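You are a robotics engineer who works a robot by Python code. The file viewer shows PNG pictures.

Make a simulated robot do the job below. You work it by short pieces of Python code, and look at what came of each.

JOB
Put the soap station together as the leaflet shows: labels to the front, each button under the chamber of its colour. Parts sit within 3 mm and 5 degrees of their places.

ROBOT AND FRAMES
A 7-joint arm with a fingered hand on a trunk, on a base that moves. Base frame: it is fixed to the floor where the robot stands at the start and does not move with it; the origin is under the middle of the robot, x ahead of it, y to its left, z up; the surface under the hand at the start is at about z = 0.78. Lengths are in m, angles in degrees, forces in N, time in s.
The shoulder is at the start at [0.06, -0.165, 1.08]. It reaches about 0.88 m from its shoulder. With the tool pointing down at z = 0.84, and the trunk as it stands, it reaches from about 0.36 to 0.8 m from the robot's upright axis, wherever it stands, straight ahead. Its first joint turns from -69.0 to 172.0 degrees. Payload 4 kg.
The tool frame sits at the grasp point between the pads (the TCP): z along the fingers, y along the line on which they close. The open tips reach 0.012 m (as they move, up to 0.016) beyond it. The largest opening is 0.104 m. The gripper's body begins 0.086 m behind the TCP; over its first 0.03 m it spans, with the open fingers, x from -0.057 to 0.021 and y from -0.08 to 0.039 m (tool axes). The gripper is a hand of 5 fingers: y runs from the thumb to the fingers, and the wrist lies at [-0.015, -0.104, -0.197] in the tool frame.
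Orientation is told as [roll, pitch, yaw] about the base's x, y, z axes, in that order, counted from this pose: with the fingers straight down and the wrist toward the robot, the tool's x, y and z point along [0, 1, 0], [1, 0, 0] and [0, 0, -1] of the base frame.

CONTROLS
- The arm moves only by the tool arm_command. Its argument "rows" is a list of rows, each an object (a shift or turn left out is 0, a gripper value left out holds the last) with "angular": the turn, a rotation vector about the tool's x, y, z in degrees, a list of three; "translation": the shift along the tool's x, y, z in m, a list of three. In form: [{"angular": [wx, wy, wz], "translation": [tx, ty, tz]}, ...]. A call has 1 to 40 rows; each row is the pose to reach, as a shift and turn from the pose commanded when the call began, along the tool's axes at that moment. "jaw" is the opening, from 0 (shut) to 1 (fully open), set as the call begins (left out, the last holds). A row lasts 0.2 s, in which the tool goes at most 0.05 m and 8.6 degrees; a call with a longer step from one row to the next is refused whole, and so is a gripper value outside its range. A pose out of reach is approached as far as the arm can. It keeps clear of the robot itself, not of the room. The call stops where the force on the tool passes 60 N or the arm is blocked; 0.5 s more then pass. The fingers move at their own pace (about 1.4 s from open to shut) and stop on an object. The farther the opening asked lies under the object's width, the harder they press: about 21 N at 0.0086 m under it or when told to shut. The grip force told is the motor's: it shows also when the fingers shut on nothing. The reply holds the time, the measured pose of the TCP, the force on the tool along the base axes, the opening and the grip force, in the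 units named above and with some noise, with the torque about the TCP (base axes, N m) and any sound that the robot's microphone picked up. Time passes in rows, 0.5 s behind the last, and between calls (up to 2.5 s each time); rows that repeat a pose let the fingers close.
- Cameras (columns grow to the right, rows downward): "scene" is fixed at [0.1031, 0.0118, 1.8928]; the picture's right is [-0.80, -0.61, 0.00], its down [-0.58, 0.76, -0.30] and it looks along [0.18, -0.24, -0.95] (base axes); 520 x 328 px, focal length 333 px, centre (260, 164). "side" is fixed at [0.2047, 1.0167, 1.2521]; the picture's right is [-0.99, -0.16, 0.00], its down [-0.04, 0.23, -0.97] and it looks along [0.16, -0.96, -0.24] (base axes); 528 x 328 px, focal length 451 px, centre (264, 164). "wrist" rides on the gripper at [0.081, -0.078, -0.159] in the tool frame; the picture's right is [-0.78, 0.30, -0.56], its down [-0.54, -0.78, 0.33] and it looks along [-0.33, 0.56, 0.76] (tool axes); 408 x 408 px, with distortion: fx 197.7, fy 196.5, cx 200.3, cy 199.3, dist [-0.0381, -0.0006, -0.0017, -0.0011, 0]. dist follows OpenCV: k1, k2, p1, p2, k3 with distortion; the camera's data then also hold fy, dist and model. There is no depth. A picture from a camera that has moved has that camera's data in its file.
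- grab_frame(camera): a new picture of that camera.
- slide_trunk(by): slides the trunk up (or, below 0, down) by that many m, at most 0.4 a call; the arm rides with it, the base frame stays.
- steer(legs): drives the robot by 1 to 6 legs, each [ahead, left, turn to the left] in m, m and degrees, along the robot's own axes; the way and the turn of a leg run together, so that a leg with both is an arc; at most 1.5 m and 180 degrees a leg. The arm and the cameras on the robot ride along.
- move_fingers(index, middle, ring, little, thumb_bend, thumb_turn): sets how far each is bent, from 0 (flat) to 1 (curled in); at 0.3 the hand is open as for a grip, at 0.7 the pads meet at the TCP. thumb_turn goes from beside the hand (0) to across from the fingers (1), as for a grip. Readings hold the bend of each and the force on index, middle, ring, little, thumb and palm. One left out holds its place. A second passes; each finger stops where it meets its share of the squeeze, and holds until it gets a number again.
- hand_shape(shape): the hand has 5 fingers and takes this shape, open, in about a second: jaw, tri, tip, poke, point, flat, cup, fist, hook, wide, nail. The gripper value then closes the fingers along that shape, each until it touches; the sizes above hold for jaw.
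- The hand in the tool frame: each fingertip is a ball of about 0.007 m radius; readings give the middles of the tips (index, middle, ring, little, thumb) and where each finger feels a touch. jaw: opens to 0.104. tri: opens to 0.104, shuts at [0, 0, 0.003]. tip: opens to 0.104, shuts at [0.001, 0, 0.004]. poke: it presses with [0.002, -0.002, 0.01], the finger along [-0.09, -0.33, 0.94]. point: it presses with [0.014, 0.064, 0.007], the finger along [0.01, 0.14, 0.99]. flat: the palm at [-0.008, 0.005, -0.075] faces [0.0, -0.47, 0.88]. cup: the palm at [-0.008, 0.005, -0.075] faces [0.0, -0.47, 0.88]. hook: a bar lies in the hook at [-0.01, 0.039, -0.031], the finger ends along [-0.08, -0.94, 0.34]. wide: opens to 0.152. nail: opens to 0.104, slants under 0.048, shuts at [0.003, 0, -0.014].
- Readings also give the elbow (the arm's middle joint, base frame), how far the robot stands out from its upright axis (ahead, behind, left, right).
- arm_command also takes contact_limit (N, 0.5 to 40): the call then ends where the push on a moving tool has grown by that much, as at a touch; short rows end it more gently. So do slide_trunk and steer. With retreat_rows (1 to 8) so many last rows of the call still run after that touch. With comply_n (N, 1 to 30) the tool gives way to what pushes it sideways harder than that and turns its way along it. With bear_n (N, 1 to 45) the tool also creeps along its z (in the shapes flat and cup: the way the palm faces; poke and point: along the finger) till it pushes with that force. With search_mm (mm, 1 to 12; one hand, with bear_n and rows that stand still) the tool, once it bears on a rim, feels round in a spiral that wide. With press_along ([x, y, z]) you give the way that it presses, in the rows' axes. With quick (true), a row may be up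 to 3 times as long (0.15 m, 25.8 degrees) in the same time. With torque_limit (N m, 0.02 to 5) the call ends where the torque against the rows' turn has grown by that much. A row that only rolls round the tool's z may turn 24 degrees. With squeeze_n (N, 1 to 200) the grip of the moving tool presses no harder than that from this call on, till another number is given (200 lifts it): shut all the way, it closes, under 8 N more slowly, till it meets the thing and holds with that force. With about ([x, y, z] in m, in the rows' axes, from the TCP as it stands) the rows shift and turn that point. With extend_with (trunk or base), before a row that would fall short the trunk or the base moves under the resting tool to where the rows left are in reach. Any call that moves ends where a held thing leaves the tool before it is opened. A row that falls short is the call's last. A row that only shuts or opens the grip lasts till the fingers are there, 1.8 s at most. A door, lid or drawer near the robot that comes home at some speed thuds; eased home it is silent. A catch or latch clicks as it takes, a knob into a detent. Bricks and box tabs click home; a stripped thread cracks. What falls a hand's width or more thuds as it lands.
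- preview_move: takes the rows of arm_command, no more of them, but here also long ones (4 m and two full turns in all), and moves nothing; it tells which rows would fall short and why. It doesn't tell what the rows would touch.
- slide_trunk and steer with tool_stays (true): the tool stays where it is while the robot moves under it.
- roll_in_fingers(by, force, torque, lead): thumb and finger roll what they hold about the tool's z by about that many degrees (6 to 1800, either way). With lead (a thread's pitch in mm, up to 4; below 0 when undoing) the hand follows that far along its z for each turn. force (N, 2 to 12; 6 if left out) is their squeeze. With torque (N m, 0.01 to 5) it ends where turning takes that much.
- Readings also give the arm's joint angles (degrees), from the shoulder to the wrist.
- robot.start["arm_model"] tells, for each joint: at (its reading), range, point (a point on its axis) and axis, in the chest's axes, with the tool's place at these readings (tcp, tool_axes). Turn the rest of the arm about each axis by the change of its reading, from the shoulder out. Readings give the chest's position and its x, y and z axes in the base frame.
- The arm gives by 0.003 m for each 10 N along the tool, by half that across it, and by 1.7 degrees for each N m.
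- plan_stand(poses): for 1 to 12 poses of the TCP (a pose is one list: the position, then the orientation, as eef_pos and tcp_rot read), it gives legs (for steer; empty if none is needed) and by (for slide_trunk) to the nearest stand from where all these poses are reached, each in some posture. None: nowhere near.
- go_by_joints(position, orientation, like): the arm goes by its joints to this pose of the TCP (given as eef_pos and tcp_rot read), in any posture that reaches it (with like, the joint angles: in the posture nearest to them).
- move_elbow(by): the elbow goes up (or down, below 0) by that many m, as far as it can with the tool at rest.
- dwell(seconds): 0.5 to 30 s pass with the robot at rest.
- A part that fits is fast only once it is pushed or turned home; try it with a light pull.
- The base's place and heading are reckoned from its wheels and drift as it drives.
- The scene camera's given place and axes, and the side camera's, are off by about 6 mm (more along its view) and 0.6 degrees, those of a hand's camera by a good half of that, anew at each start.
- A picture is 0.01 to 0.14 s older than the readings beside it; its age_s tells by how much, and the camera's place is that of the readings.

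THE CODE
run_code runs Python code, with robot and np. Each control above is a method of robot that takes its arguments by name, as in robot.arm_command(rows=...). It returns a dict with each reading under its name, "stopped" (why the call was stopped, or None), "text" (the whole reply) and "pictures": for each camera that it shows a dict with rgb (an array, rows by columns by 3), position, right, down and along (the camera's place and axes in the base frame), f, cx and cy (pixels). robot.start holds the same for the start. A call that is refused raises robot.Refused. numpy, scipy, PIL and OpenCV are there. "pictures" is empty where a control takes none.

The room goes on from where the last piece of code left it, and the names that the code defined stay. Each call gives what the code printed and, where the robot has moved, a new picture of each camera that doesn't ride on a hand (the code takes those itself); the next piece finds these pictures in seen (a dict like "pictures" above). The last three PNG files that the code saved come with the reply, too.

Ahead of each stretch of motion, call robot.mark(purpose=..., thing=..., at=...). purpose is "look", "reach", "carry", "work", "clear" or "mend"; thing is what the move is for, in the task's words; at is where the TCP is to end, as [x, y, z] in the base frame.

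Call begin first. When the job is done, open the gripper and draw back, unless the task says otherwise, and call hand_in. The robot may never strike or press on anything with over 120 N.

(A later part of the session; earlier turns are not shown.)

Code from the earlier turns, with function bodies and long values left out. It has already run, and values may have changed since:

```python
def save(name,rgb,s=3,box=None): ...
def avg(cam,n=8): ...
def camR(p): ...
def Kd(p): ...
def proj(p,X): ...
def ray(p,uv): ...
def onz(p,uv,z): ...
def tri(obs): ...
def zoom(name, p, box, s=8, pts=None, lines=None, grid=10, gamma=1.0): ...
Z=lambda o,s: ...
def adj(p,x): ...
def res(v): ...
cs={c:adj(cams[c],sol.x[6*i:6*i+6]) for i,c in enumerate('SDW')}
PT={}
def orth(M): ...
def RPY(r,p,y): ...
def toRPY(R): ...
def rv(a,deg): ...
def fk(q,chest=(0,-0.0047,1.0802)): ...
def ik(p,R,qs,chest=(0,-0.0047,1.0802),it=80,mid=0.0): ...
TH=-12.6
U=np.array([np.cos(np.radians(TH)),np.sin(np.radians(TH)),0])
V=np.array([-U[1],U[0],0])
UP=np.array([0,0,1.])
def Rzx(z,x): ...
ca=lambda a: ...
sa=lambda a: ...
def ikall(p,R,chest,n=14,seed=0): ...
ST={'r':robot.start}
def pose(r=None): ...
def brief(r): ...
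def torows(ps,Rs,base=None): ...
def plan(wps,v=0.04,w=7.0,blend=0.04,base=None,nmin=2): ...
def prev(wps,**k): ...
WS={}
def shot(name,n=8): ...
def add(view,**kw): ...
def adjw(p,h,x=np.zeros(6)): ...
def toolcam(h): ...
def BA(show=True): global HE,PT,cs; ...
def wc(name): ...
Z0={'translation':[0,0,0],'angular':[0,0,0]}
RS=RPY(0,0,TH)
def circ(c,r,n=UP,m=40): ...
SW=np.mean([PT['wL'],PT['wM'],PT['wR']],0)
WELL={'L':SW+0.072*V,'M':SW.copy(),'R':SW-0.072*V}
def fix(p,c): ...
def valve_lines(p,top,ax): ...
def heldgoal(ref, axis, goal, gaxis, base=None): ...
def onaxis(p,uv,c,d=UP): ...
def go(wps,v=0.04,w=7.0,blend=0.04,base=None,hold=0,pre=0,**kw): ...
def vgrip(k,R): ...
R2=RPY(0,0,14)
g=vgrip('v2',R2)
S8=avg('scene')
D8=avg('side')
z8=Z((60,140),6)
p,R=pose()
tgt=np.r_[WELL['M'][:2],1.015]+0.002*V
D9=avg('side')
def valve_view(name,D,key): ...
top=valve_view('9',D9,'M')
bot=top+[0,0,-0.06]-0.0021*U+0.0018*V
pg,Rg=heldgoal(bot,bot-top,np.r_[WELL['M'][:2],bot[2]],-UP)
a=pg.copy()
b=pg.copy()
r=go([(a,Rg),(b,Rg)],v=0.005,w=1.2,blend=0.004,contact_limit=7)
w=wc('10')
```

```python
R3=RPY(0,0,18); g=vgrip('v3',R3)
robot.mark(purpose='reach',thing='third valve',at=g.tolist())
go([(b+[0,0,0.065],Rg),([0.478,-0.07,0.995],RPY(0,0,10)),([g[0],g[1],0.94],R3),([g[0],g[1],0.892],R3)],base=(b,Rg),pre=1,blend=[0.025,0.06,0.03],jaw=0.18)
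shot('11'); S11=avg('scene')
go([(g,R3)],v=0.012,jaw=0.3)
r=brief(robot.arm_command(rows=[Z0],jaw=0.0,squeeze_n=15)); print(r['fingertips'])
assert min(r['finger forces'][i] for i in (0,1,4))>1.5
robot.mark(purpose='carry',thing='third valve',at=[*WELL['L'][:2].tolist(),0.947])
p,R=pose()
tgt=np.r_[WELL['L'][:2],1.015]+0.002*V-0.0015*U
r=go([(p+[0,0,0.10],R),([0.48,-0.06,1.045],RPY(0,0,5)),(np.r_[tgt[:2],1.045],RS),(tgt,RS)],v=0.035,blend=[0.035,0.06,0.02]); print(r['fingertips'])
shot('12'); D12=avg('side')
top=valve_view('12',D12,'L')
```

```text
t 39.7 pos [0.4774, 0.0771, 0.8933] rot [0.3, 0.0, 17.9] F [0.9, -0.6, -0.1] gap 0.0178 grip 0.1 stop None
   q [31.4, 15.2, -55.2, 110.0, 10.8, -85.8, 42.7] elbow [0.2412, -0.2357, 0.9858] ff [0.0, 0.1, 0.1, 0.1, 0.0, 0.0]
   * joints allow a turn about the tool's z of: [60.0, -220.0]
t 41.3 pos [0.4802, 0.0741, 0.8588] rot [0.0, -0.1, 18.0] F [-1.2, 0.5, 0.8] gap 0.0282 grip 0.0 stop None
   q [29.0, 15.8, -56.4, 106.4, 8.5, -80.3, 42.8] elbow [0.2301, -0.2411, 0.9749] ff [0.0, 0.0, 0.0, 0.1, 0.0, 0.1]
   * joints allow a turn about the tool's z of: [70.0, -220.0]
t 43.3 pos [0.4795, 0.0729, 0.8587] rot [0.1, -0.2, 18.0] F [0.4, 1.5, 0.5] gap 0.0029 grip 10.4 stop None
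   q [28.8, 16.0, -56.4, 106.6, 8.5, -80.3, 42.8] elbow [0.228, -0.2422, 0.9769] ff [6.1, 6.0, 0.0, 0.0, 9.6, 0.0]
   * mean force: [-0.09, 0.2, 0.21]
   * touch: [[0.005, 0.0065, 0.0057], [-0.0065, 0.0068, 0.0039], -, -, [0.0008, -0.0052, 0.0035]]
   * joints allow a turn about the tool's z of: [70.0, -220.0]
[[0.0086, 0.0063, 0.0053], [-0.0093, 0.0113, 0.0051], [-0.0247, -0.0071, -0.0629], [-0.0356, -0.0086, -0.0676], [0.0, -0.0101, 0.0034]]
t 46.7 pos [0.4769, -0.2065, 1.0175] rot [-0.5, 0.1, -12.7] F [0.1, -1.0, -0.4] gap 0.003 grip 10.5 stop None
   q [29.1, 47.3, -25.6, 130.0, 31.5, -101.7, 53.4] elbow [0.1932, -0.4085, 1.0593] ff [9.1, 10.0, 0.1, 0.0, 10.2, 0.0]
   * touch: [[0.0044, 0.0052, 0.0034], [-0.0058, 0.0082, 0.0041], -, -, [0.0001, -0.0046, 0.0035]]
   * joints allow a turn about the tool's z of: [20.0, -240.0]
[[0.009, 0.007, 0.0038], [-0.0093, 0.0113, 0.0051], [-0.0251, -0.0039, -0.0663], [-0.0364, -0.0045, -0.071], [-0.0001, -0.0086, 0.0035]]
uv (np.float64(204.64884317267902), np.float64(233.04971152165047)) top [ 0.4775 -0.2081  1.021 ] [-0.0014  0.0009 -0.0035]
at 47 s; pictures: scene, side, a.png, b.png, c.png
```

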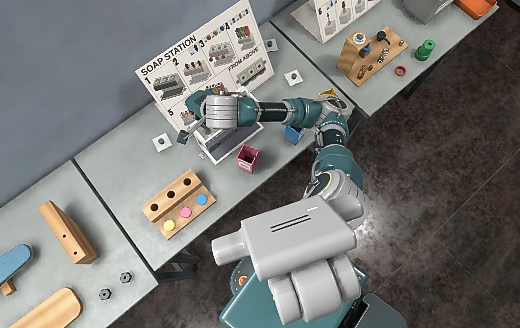

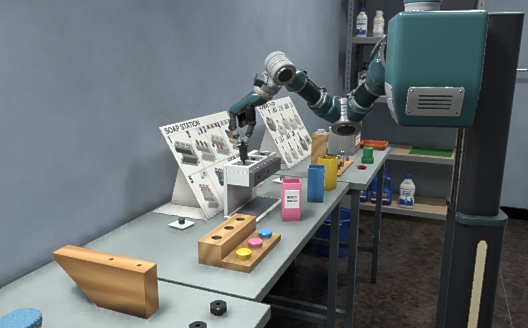

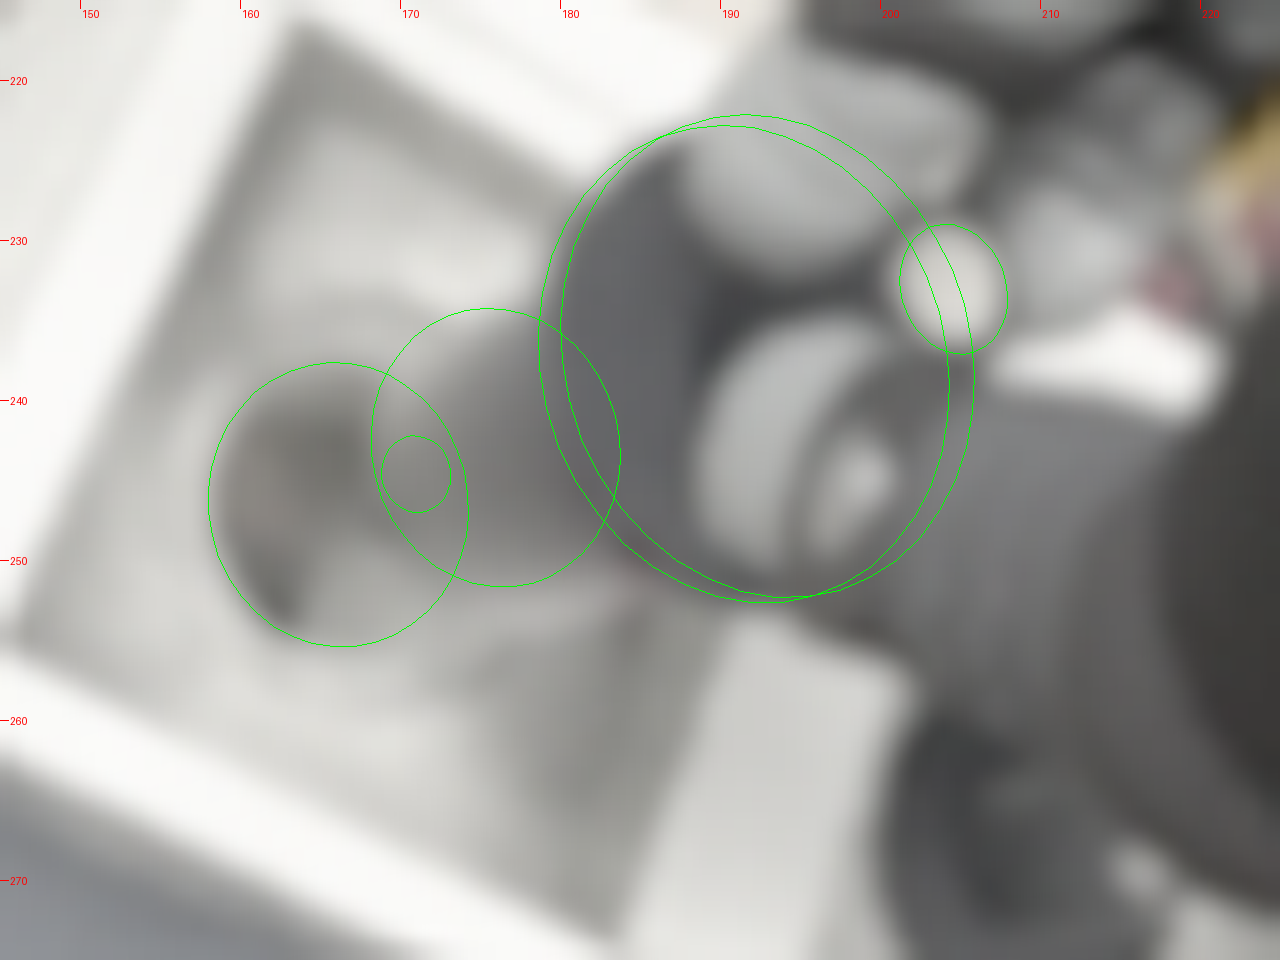

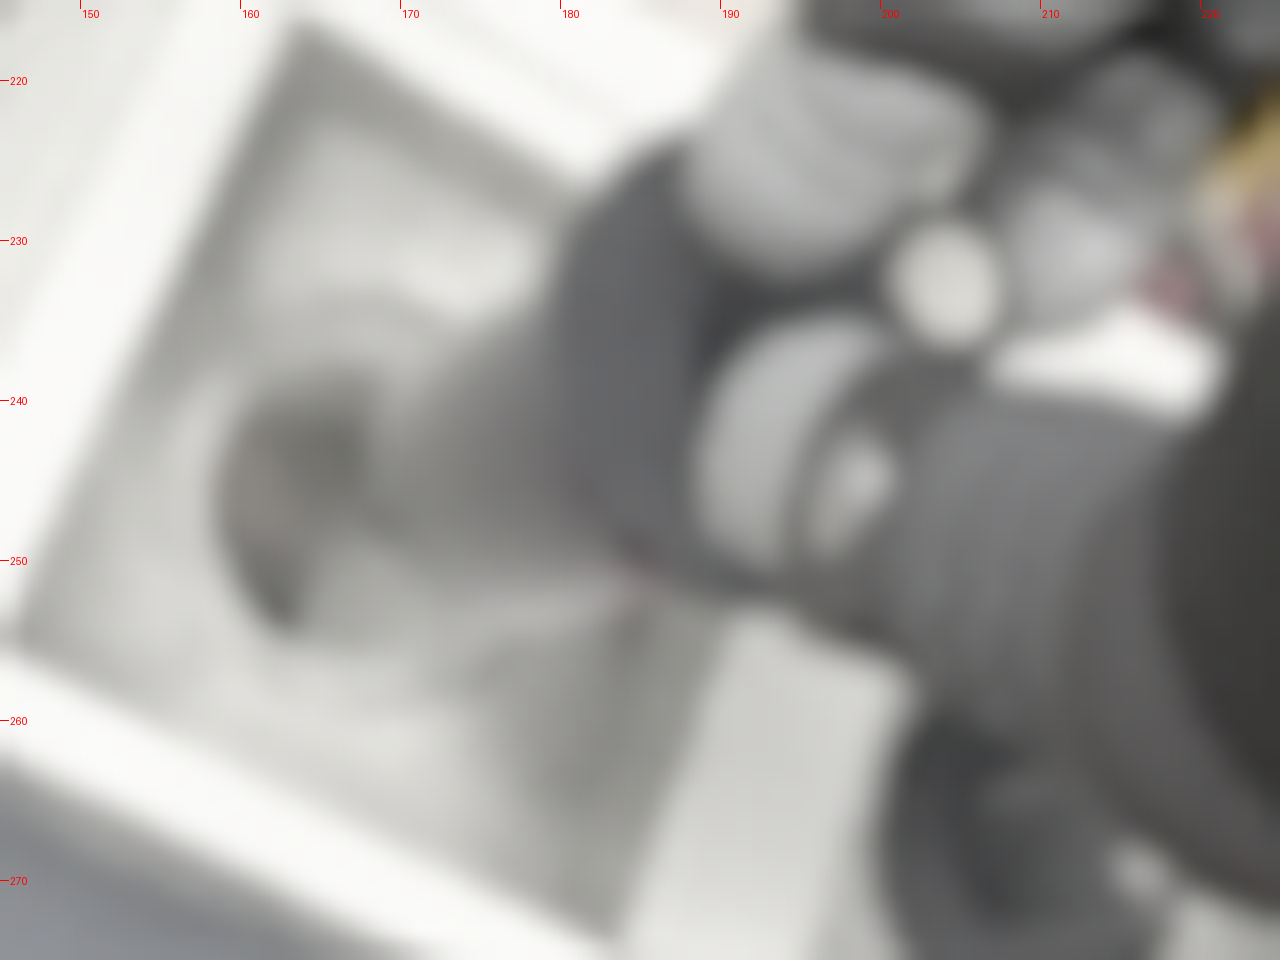

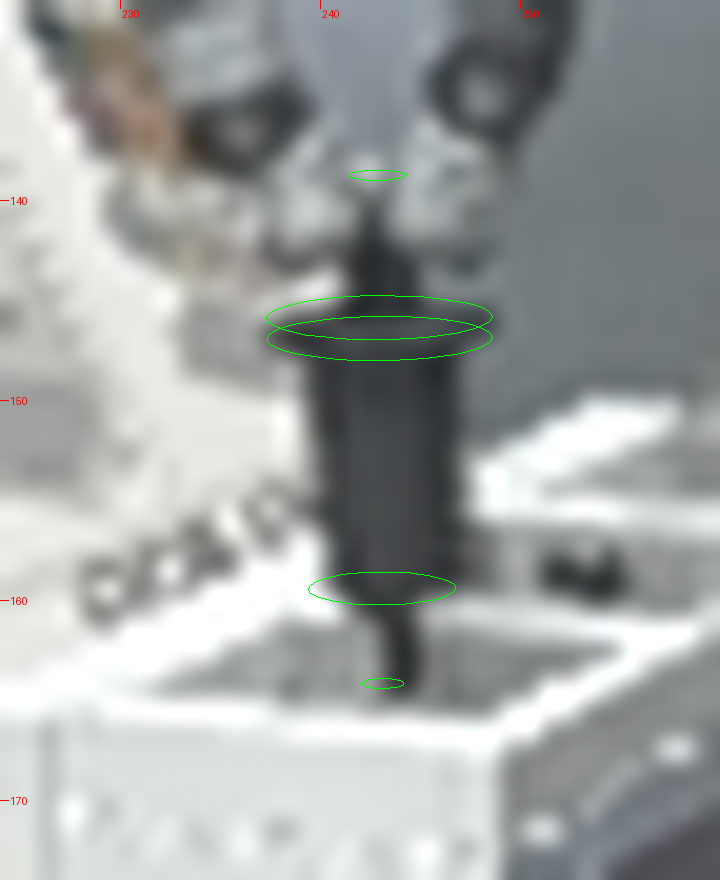

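```python
bot=top+[0,0,-0.06]-0.0021*U+0.0006*V
pg,Rg=heldgoal(bot,bot-top,np.r_[WELL['L'][:2],bot[2]],-UP); print(pg,toRPY(Rg))
a=pg.copy(); a[2]=1.003; b=pg.copy(); b[2]=0.9452
r=go([(a,Rg),(b,Rg)],v=0.005,w=1.2,blend=0.004,contact_limit=7); print(r['fingertips'])
shot('13'); w=wc('13')
zoom('a.png',w,(100,165,240,280),9,gamma=0.8,lines=[proj(w,circ(WELL['L']+[0,0,.003],.016))])
D13=avg('side',16)
L=[]
for k in ['bB','bP','bY']:
    c=PT[k].copy(); c[2]=0.815
    L+=[proj(cs['D'],circ(c,.018)),proj(cs['D'],circ(c-[0,0,.010],.018)),proj(cs['D'],circ(c-[0,0,.016],.018))]
zoom('b.png',D13,(225,222,285,268),22,lines=L)
zoom('c.png',D13,(225,222,285,268),22)
print(r['chest position'],r['trunk travel left (down, up)'],r['robot x, y, heading'])
```

```text
[ 0.4777 -0.2081  1.0175] [ -1.0694  -1.9054 -12.691 ]
t 50.9 pos [0.4793, -0.2088, 0.9481] rot [-0.6, -2.2, -12.7] F [-1.2, -0.1, 3.0] gap 0.0024 grip 15.2 stop stopped in row 17: the force on the tool changed by as much as was asked; the commanded pose now lies on the row's line, as far along as the tool got
   q [18.9, 47.9, -28.5, 127.4, 21.2, -89.5, 55.0] elbow [0.1524, -0.4106, 1.0443] ff [13.1, 14.7, 0.0, 0.0, 15.4, 0.1]
   * touch: [[0.0048, 0.005, 0.0051], [-0.0067, 0.0068, 0.0045], -, -, [0.0, -0.0051, 0.0032]]
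   * joints allow a turn about the tool's z of: [30.0, -240.0]
[[0.0081, 0.007, 0.0042], [-0.0094, 0.0102, 0.0031], [-0.0251, -0.0039, -0.0663], [-0.0364, -0.0045, -0.071], [0.0009, -0.0108, 0.0032]]
[0.0014, -0.0033, 1.2599] [-0.754, 0.156] [-0.0001, 0.0011, 0.2]
at 51 s; pictures: scene, side, a.png, b.png, c.png
```

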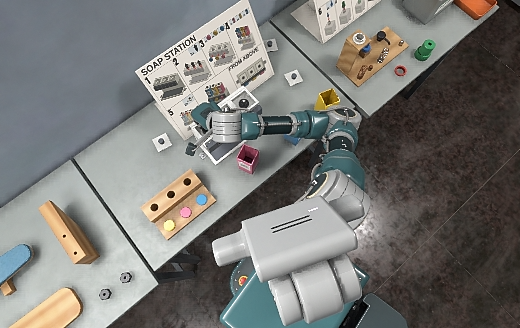

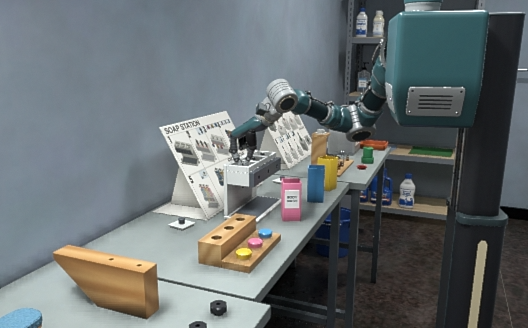

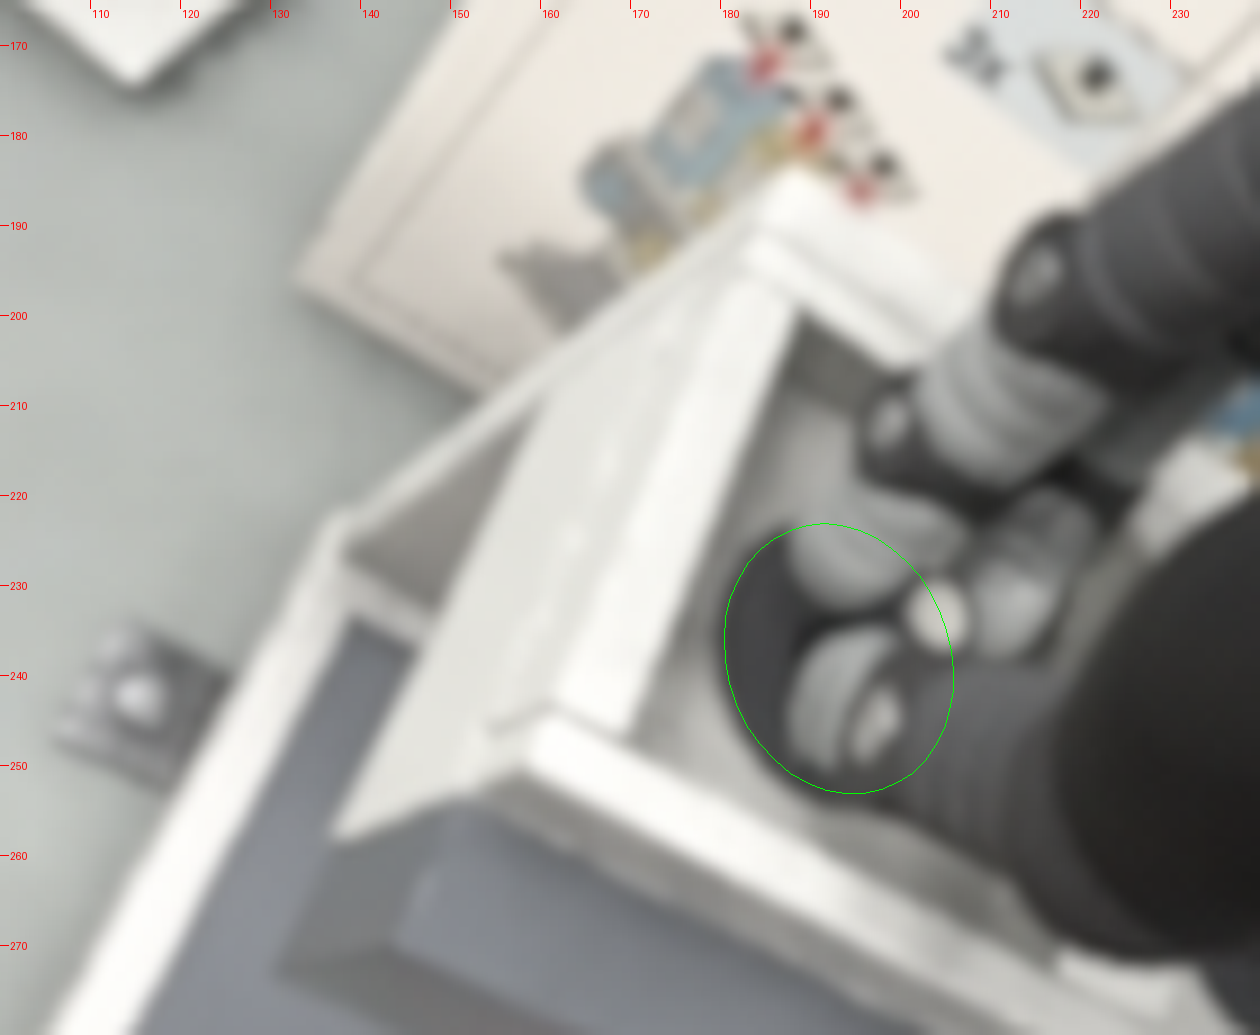

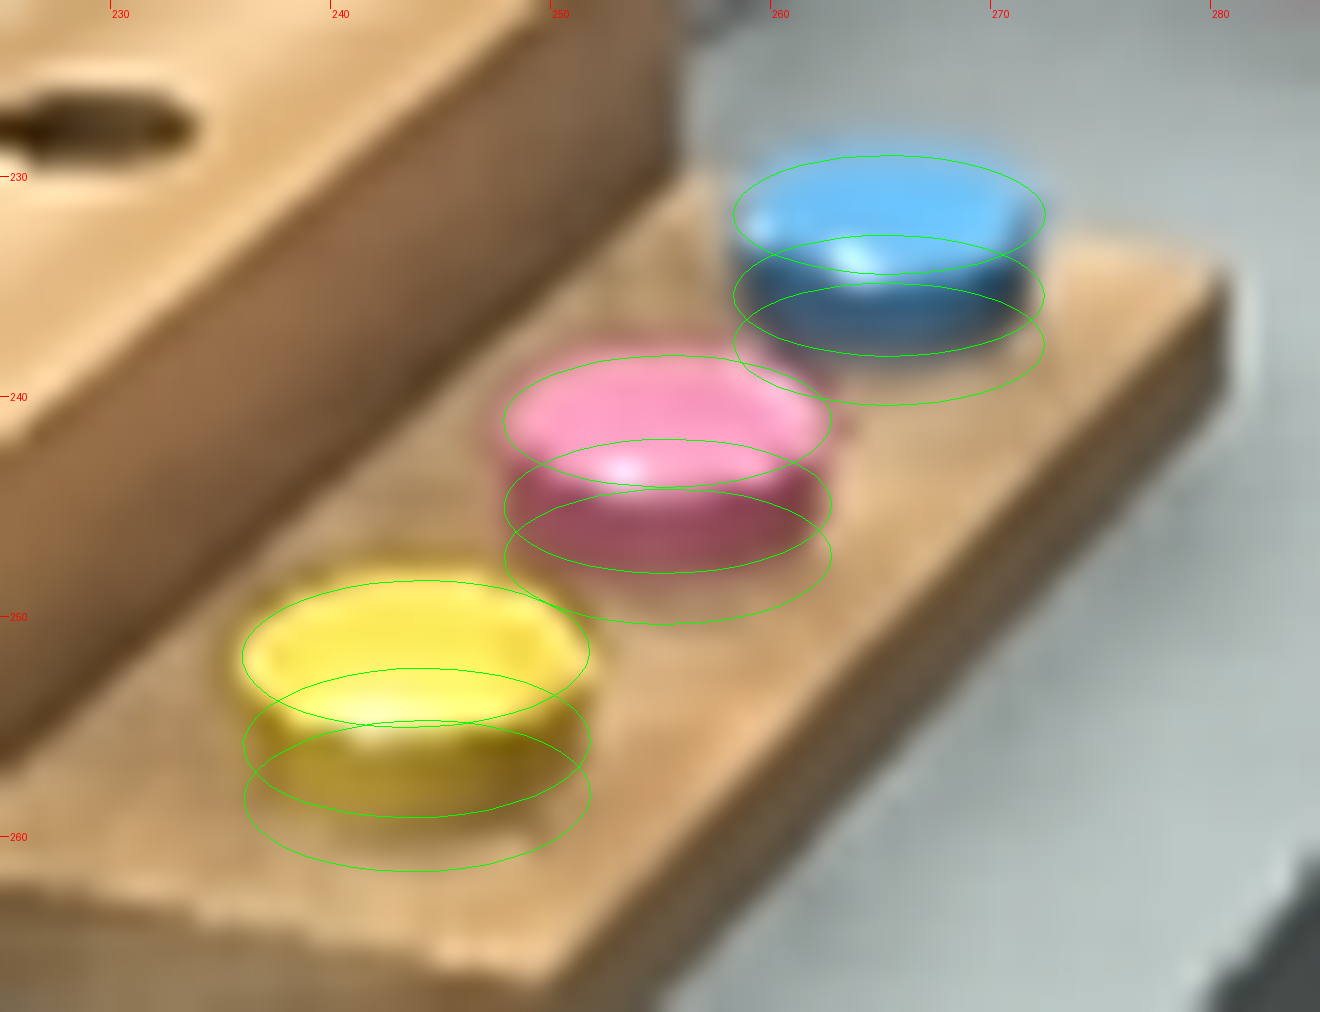

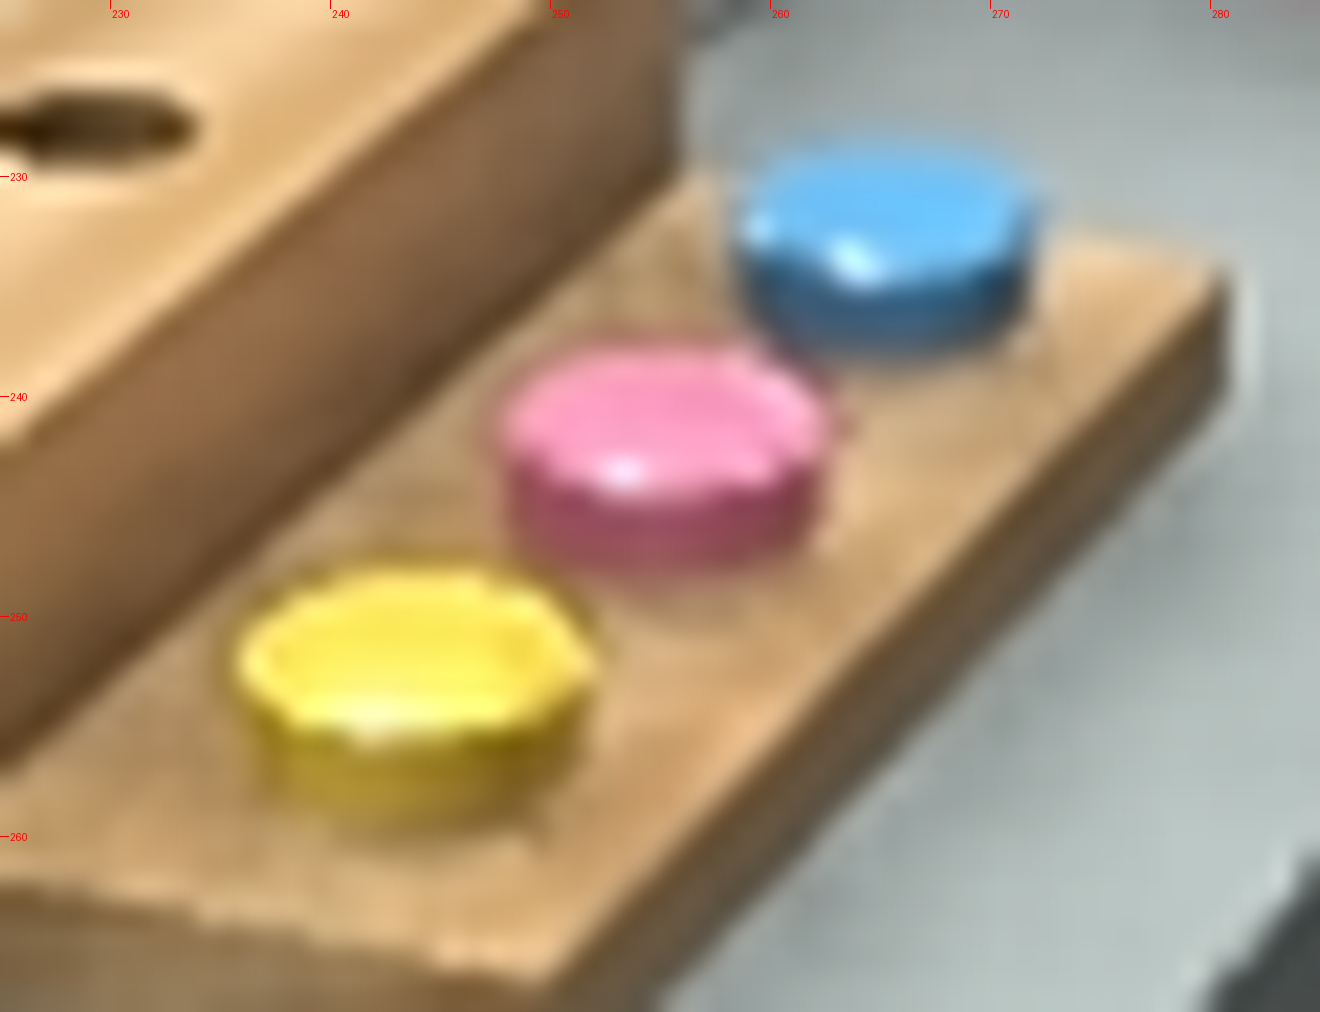

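```python
tc=toolcam(HE)
def onplane(p,uv,n,d):
    r=ray(p,[uv])[0]; n=np.array(n,float); t=(d-p['position']@n)/(r@n); return p['position']+t*r
for nm,uv,x in [('DIP37',(205,194.5),.016),('PIP37',(221,180),.019),('thumbIP37',(192.5,264),.008),('DIP20',(202,203.5),.016),('PIP20',(217,186.5),.019),('DIP104',(218.5,184),.016),('thIP104',(186.5,285),.008),('DIP4',(199,211.5),.016),('PIP4',(215,194.5),.019),('thIP4',(198,247),.008)]:
    print(nm,onplane(tc,uv,[1,0,0],x))
r=ST['r']; p,R=pose()
def fkw(q,r=None):
    r=r or ST['r']; A=np.array(r['chest axes']).T; c=np.array(r['chest position']); a,b_,pts,ax=fk(q,(0,0,0)); return A@a+c,A@b_,pts@A.T+c,ax@A.T
a_,b_,pts,axs=fkw(r['joint angles']); print(a_,p,pts)
wr=p+R@[-0.015,-0.104,-0.197]
def sph(cam,c,r): return proj(cam,circ(c,r,c-cam['position']))
S13=avg('scene')
L=lambda cam:[sph(cam,wr,.05),sph(cam,pts[3],.06),sph(cam,pts[4],.05),sph(cam,WS['13']['position'],.025)]
zoom('a.png',D13,(210,55,400,190),7,lines=L(cs['D']))
zoom('b.png',S13,(175,85,375,185),7,lines=L(cs['S']))
p8,R8=WS['8']['tcp']
zoom('c.png',D8,(195,95,315,225),10,gamma=0.7,pts=proj(cs['D'],[p8+R8@np.array(x) for x in [(0,0,0),(-.026,.012,-.038),(-.042,.01,-.048),(.011,.042,-.033),(0,-.03,-.045)]]))
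```

```text
DIP37 [ 0.016   0.036  -0.0102]
PIP37 [ 0.019   0.038  -0.0389]
thumbIP37 [ 0.008  -0.0361 -0.0176]
DIP20 [ 0.016   0.0239 -0.011 ]
PIP20 [ 0.019   0.0317 -0.0355]
DIP104 [ 0.016   0.0395 -0.031 ]
thIP104 [ 0.008  -0.0532 -0.0193]
DIP4 [ 0.016   0.0141 -0.011 ]
PIP4 [ 0.019   0.0215 -0.0368]
thIP4 [ 0.008  -0.0207 -0.0172]
[ 0.4787 -0.205   0.9498] [ 0.4793 -0.2088  0.9481] [[ 0.0607 -0.0939  1.2599]
 [ 0.0607 -0.1639  1.26  ]
 [ 0.0828 -0.2397  1.1953]
 [ 0.1534 -0.41    1.0436]
 [ 0.2318 -0.3457  1.0682]
 [ 0.3667 -0.1923  1.143 ]
 [ 0.4005 -0.2005  1.1004]]
at 51 s; pictures: a.png, b.png, c.png
```

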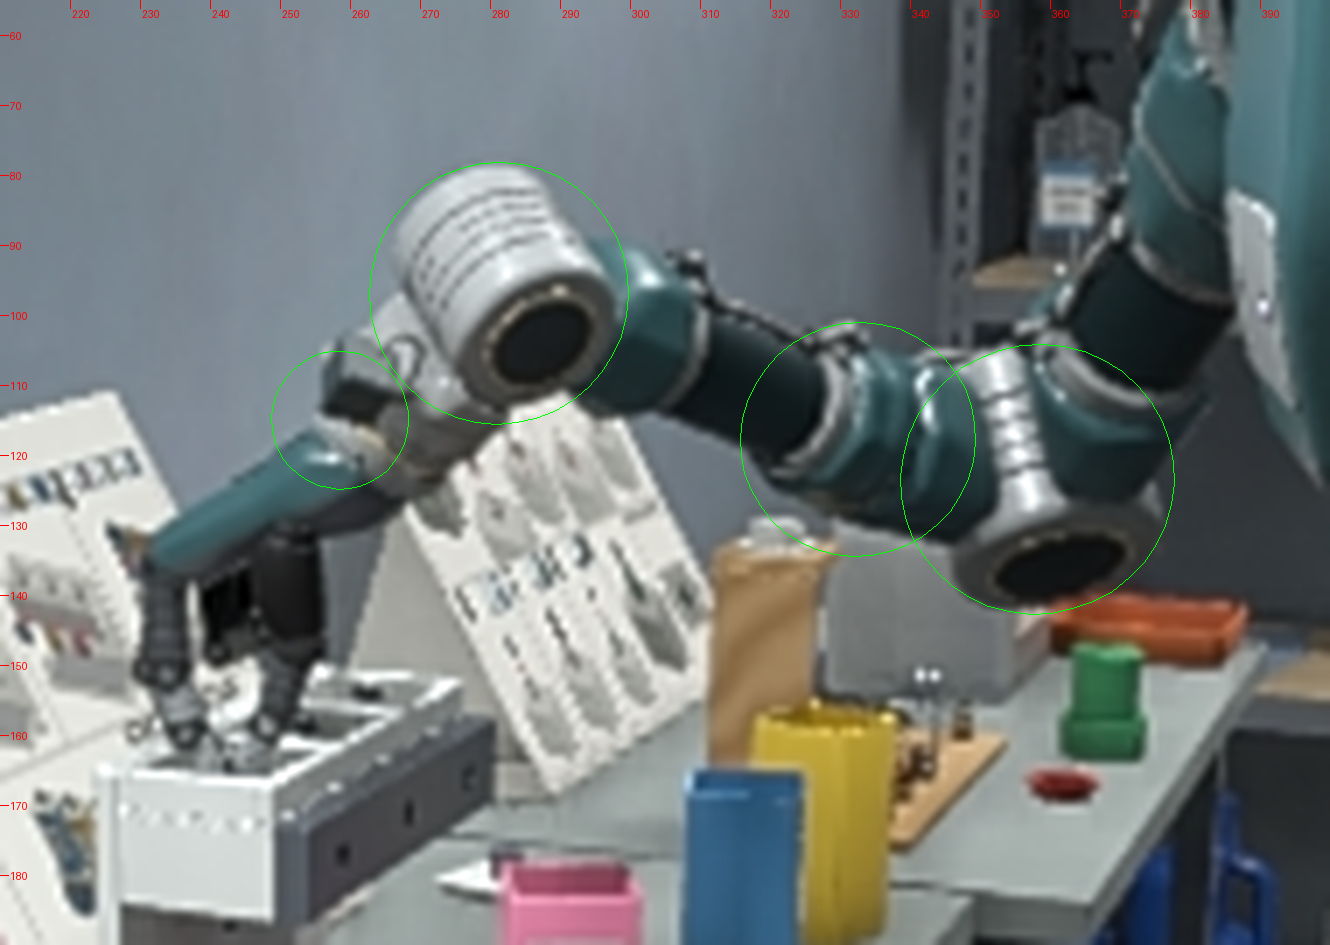

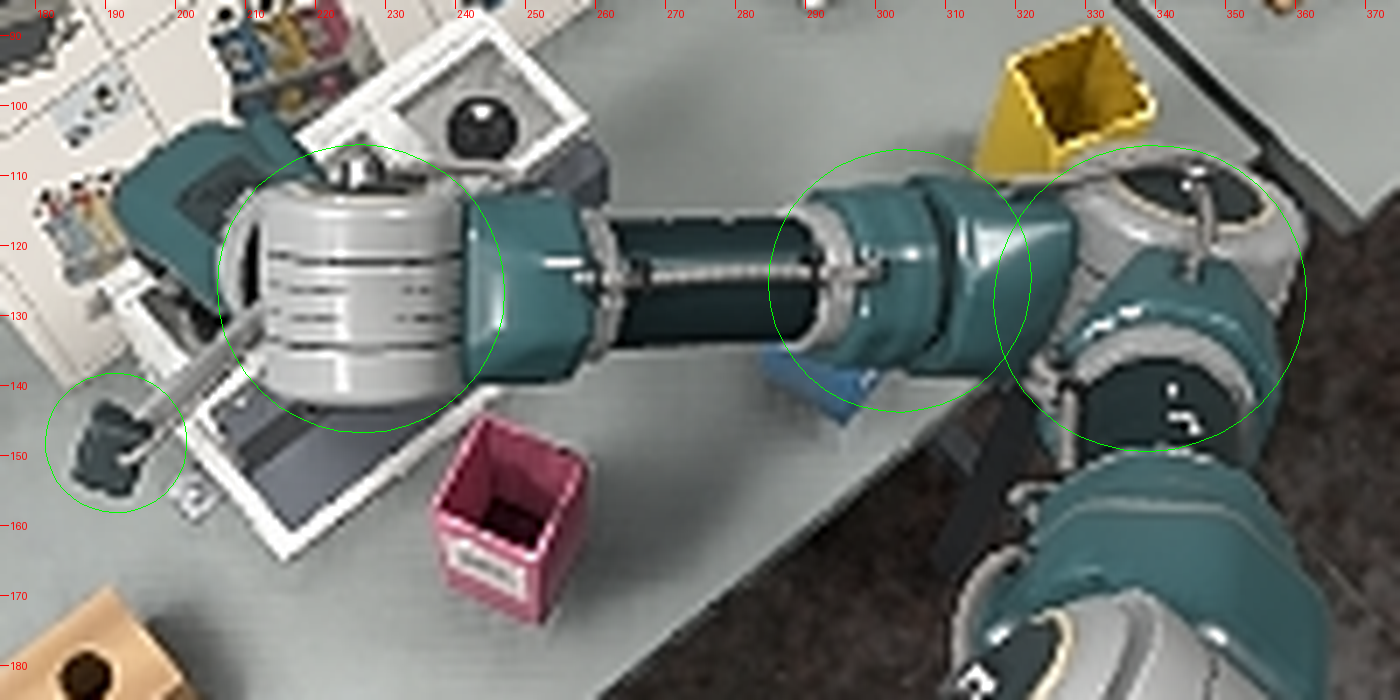

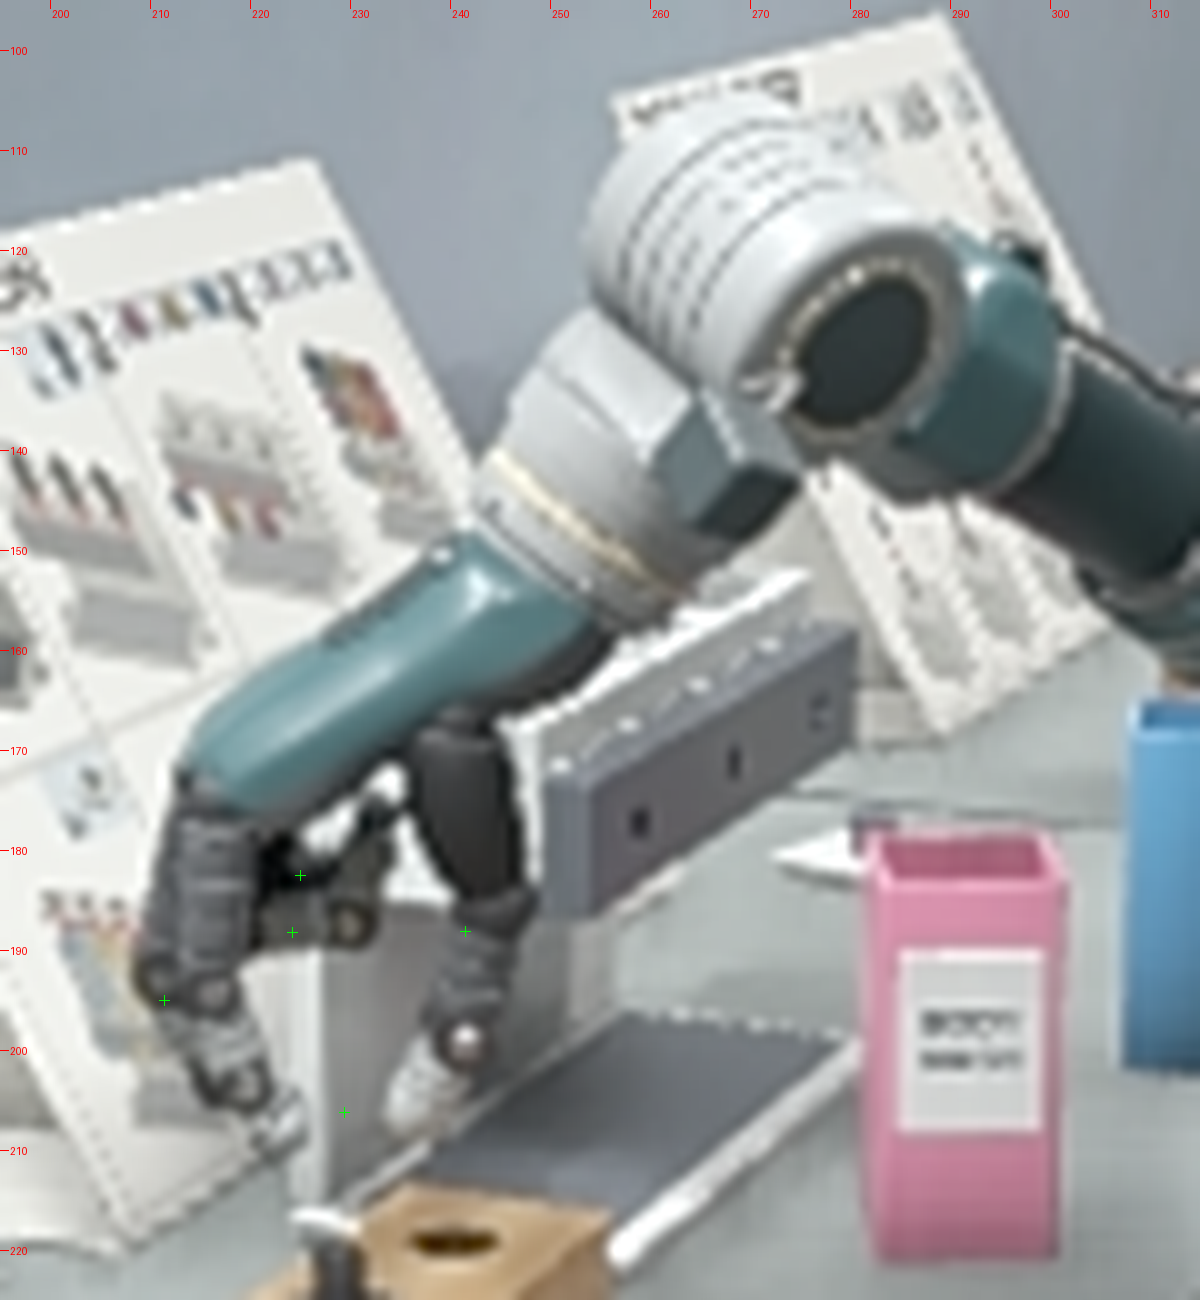

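```python
def hand_caps(G):
    t=G/2+0.0078; k=(G-0.037)
    caps={}
    for nm,x,dy in [('idx',0.009,0),('mid',-0.009,0.006)]:
        tip=(x,t,.0037); dip=(x*1.05,t+.0097+dy*.4,-.011); pip=(x*1.2,.039+dy+k*.3,-.039); mcp=(x*1.3+.002,.033+dy,-.08)
        caps[nm+'1']=(tip,dip,.0072); caps[nm+'2']=(dip,pip,.0082); caps[nm+'3']=(pip,mcp,.0098)
    tip=(0,-t,.003); ip=(0,-t-.0097,-.0176); mcp=(0.003,-.04-k*.3,-.048); cmc=(0.004,-.028,-.088)
    caps['th1']=(tip,ip,.008); caps['th2']=(ip,mcp,.009); caps['th3']=(mcp,cmc,.014)
    caps['ring']=((-.026,.032,-.039),(-.026,.002,-.039),.008); caps['ring3']=((-.026,.032,-.039),(-.028,.035,-.08),.009)
    caps['lit']=((-.043,.026,-.05),(-.040,.002,-.049),.008); caps['lit3']=((-.043,.026,-.05),(-.047,.028,-.085),.009)
    caps['palmI']=((.011,.033,-.082),(0.002,-.04,-.122),.013); caps['palmL']=((-.045,.028,-.085),(-.035,-.04,-.122),.013)
    caps['j7']=((-.015,-.05,-.125),(-.015,-.104,-.197),.03); caps['wrist']=((-.015,-.104,-.197),(-.015,-.104,-.197),.05)
    caps['cam']=((.081,-.078,-.159),(.084,-.083,-.166),.02); caps['brk']=((.081,-.083,-.166),(0.0,-.085,-.165),.008)
    return caps
def box(c,yaw,hu,hv,z0,z1): return (np.array([c[0],c[1],(z0+z1)/2]),rv(UP,yaw),np.array([hu,hv,(z1-z0)/2]))
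def sq(ks):
    P=np.array([PT[k] for k in ks]); c=P.mean(0); d=P[:,:2]-c[:2]; a=np.degrees(np.angle(np.sum((d[:,0]+1j*d[:,1])**4)))/4-45
    return c,(a+45)%90-45,np.linalg.norm(d,axis=1).mean()*np.sqrt(2)
print(sq(['pk1','pk2','pk3','pk4']),sq(['bl1','bl2','bl3','bl4']))
OB={'table':box((.55,-.25),TH,.33,1.5,.74,.783),
'step':box(np.mean([PT[k] for k in ['wd1','wd2','wd3','wd4']],0),TH,.0297,.1,.78,.8395),
'board':box(np.mean([PT[k] for k in ['wd5','wd2','wd6','wd4']],0),TH,.035,.1,.78,.799),
'house':box(SW+0.0035*U,TH,.039,.107,.78,.949),'fascia':box(SW-0.042*U,TH,.008,.107,.895,.933),
'pink':box(sq(['pk1','pk2','pk3','pk4'])[0],sq(['pk1','pk2','pk3','pk4'])[1],.027,.027,.78,.8975),
'blue':box(sq(['bl1','bl2','bl3','bl4'])[0],sq(['bl1','bl2','bl3','bl4'])[1],.027,.027,.78,.8985),
'yel':box((.247,-.557),-30,.028,.028,.78,.8985)}
for k in ['bB','bP','bY']: OB[k]=box(PT[k],TH,.018,.018,.80,.815)
def bdist(B,X):
    d=np.abs((X-B[0])@B[1])-B[2]; return np.linalg.norm(np.maximum(d,0),axis=1)+np.minimum(d.max(1),0)
def clear(p,R,G,skip=(),elbow=None,top=4):
    out=[]; caps={k:(p+R@np.array(a),p+R@np.array(b),r) for k,(a,b,r) in hand_caps(G).items()}
    if elbow is not None:
        wr=caps['wrist'][0]; caps['fore']=(np.array(elbow),wr,.04); caps['elbow']=(np.array(elbow),np.array(elbow),.063)
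    for k,(a,b,r) in caps.items():
        X=np.linspace(a,b,14)
        for o,B in OB.items():
            if o in skip: continue
            out.append((round(float(bdist(B,X).min()-r)*1000,1),k,o))
    return sorted(out)[:top]
Ry=lambda a:rv([0,1,0],a)
A_=12
for k in ['bB','bP']:
  for yaw in (45,55,65,77,90,100,110):
    R=RPY(0,0,yaw)@Ry(A_); c=PT[k].copy(); c[2]=0.8095; p=c-R@[0,0.001,0.0035]
    print(k,yaw,clear(p,R,0.046,skip=(k,'board'),elbow=(0.2,-0.33,0.99)))
HOLE={k:WELL[k]-0.0497*U for k in 'LMR'}
for k in 'LMR':
    HOLE[k][2]=0.9143; print(k,HOLE[k],PT['h'+k])
def Rins(roll,a=None): return rv(U,roll)@Rzx(U,-UP)@Ry(A_ if a is None else a)
for k in 'LMR':
  for roll in (-20,-10,0,10,20):
    R=Rins(roll); o=[]
    for du in (-0.034,-0.008):
        p=HOLE[k]+du*U-R@[0,0.001,0.0035]; o.append(clear(p,R,0.04,skip=('fascia',),top=2))
    print(k,roll,o)
```

```text
(array([ 0.3406, -0.2331,  0.8975]), np.float64(12.038649325404691), np.float64(0.05353419356334596)) (array([ 0.2785, -0.4148,  0.8988]), np.float64(0.4040715578066738), np.float64(0.053689939548872086))
bB 45 [(-6.4, 'mid2', 'step'), (-2.8, 'ring3', 'step'), (-1.8, 'ring', 'step'), (-0.5, 'mid3', 'step')]
bB 55 [(-2.8, 'ring3', 'step'), (-1.8, 'ring', 'step'), (-1.0, 'mid2', 'step'), (0.6, 'mid3', 'step')]
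bB 65 [(-2.8, 'ring3', 'step'), (-1.8, 'ring', 'step'), (2.8, 'mid2', 'bP'), (3.7, 'mid1', 'bP')]
bB 77 [(-0.5, 'ring3', 'step'), (-0.0, 'mid2', 'bP'), (0.5, 'ring', 'step'), (0.7, 'mid1', 'bP')]
bB 90 [(-0.9, 'mid2', 'bP'), (-0.6, 'mid1', 'bP'), (1.4, 'ring', 'step'), (4.4, 'lit3', 'step')]
bB 100 [(-0.8, 'mid2', 'bP'), (-0.5, 'mid1', 'bP'), (2.9, 'ring', 'step'), (4.4, 'lit3', 'step')]
bB 110 [(-0.1, 'mid2', 'bP'), (0.6, 'mid1', 'bP'), (3.9, 'th2', 'step'), (5.0, 'lit', 'step')]
bP 45 [(-6.3, 'mid2', 'step'), (-2.8, 'ring3', 'step'), (-1.8, 'ring', 'step'), (-0.5, 'mid3', 'step')]
bP 55 [(-2.8, 'ring3', 'step'), (-1.8, 'ring', 'step'), (-0.9, 'mid2', 'step'), (0.6, 'mid3', 'step')]
bP 65 [(-2.8, 'ring3', 'step'), (-1.8, 'ring', 'step'), (3.4, 'mid2', 'bY'), (3.4, 'th1', 'bB')]
bP 77 [(-0.4, 'ring3', 'step'), (0.4, 'mid2', 'bY'), (0.6, 'ring', 'step'), (1.3, 'mid1', 'bY')]
bP 90 [(-0.5, 'mid2', 'bY'), (-0.0, 'mid1', 'bY'), (1.5, 'ring', 'step'), (4.3, 'th1', 'bB')]
bP 100 [(-0.5, 'mid2', 'bY'), (0.1, 'mid1', 'bY'), (3.1, 'ring', 'step'), (4.4, 'lit3', 'step')]
bP 110 [(0.4, 'mid2', 'bY'), (1.2, 'mid1', 'bY'), (4.0, 'th2', 'step'), (5.0, 'lit', 'step')]
L [ 0.4297 -0.1988  0.9143] [ 0.4298 -0.1991  0.914 ]
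M [ 0.414  -0.2691  0.9143] [ 0.4143 -0.2693  0.914 ]
R [ 0.3983 -0.3394  0.9143] [ 0.3983 -0.3382  0.9149]
L -20 [[(24.4, 'th3', 'pink'), (25.2, 'th2', 'pink')], [(12.9, 'mid1', 'house'), (14.7, 'th1', 'house')]]
L -10 [[(17.7, 'th3', 'pink'), (18.9, 'th2', 'pink')], [(12.9, 'mid1', 'house'), (14.7, 'th1', 'house')]]
L 0 [[(10.6, 'th3', 'pink'), (12.2, 'th2', 'pink')], [(10.6, 'th3', 'pink'), (12.9, 'mid1', 'house')]]
L 10 [[(3.2, 'th3', 'pink'), (5.5, 'th2', 'pink')], [(3.2, 'th3', 'pink'), (7.8, 'th2', 'pink')]]
L 20 [[(-4.2, 'th3', 'pink'), (-1.1, 'th2', 'pink')], [(-4.2, 'th3', 'pink'), (0.5, 'th2', 'pink')]]
M -20 [[(-8.7, 'idx2', 'pink'), (-7.9, 'idx3', 'pink')], [(-6.7, 'idx3', 'pink'), (-2.7, 'idx2', 'pink')]]
M -10 [[(-2.9, 'idx2', 'pink'), (-1.5, 'idx3', 'pink')], [(-0.4, 'idx3', 'pink'), (2.1, 'idx2', 'pink')]]
M 0 [[(3.5, 'idx2', 'pink'), (5.3, 'idx3', 'pink')], [(6.1, 'idx3', 'pink'), (8.2, 'idx2', 'pink')]]
M 10 [[(9.9, 'idx2', 'pink'), (11.2, 'idx1', 'pink')], [(12.6, 'idx3', 'pink'), (12.9, 'mid1', 'house')]]
M 20 [[(12.2, 'th3', 'pink'), (16.1, 'idx2', 'pink')], [(11.9, 'th3', 'pink'), (12.9, 'mid1', 'house')]]
R -20 [[(11.5, 'idx3', 'pink'), (14.3, 'mid3', 'pink')], [(12.9, 'mid1', 'house'), (13.0, 'palmI', 'pink')]]
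R -10 [[(12.0, 'idx3', 'pink'), (15.3, 'idx2', 'pink')], [(12.9, 'mid1', 'house'), (14.7, 'th1', 'house')]]
R 0 [[(15.2, 'idx3', 'pink'), (17.8, 'idx2', 'pink')], [(12.9, 'mid1', 'house'), (14.7, 'th1', 'house')]]
R 10 [[(16.0, 'th3', 'blue'), (20.1, 'idx3', 'pink')], [(12.9, 'mid1', 'house'), (14.7, 'th1', 'house')]]
R 20 [[(13.3, 'th3', 'blue'), (17.5, 'j7', 'blue')], [(8.6, 'j7', 'blue'), (12.9, 'mid1', 'house')]]
at 51 s; pictures: none, as the robot has not moved
```

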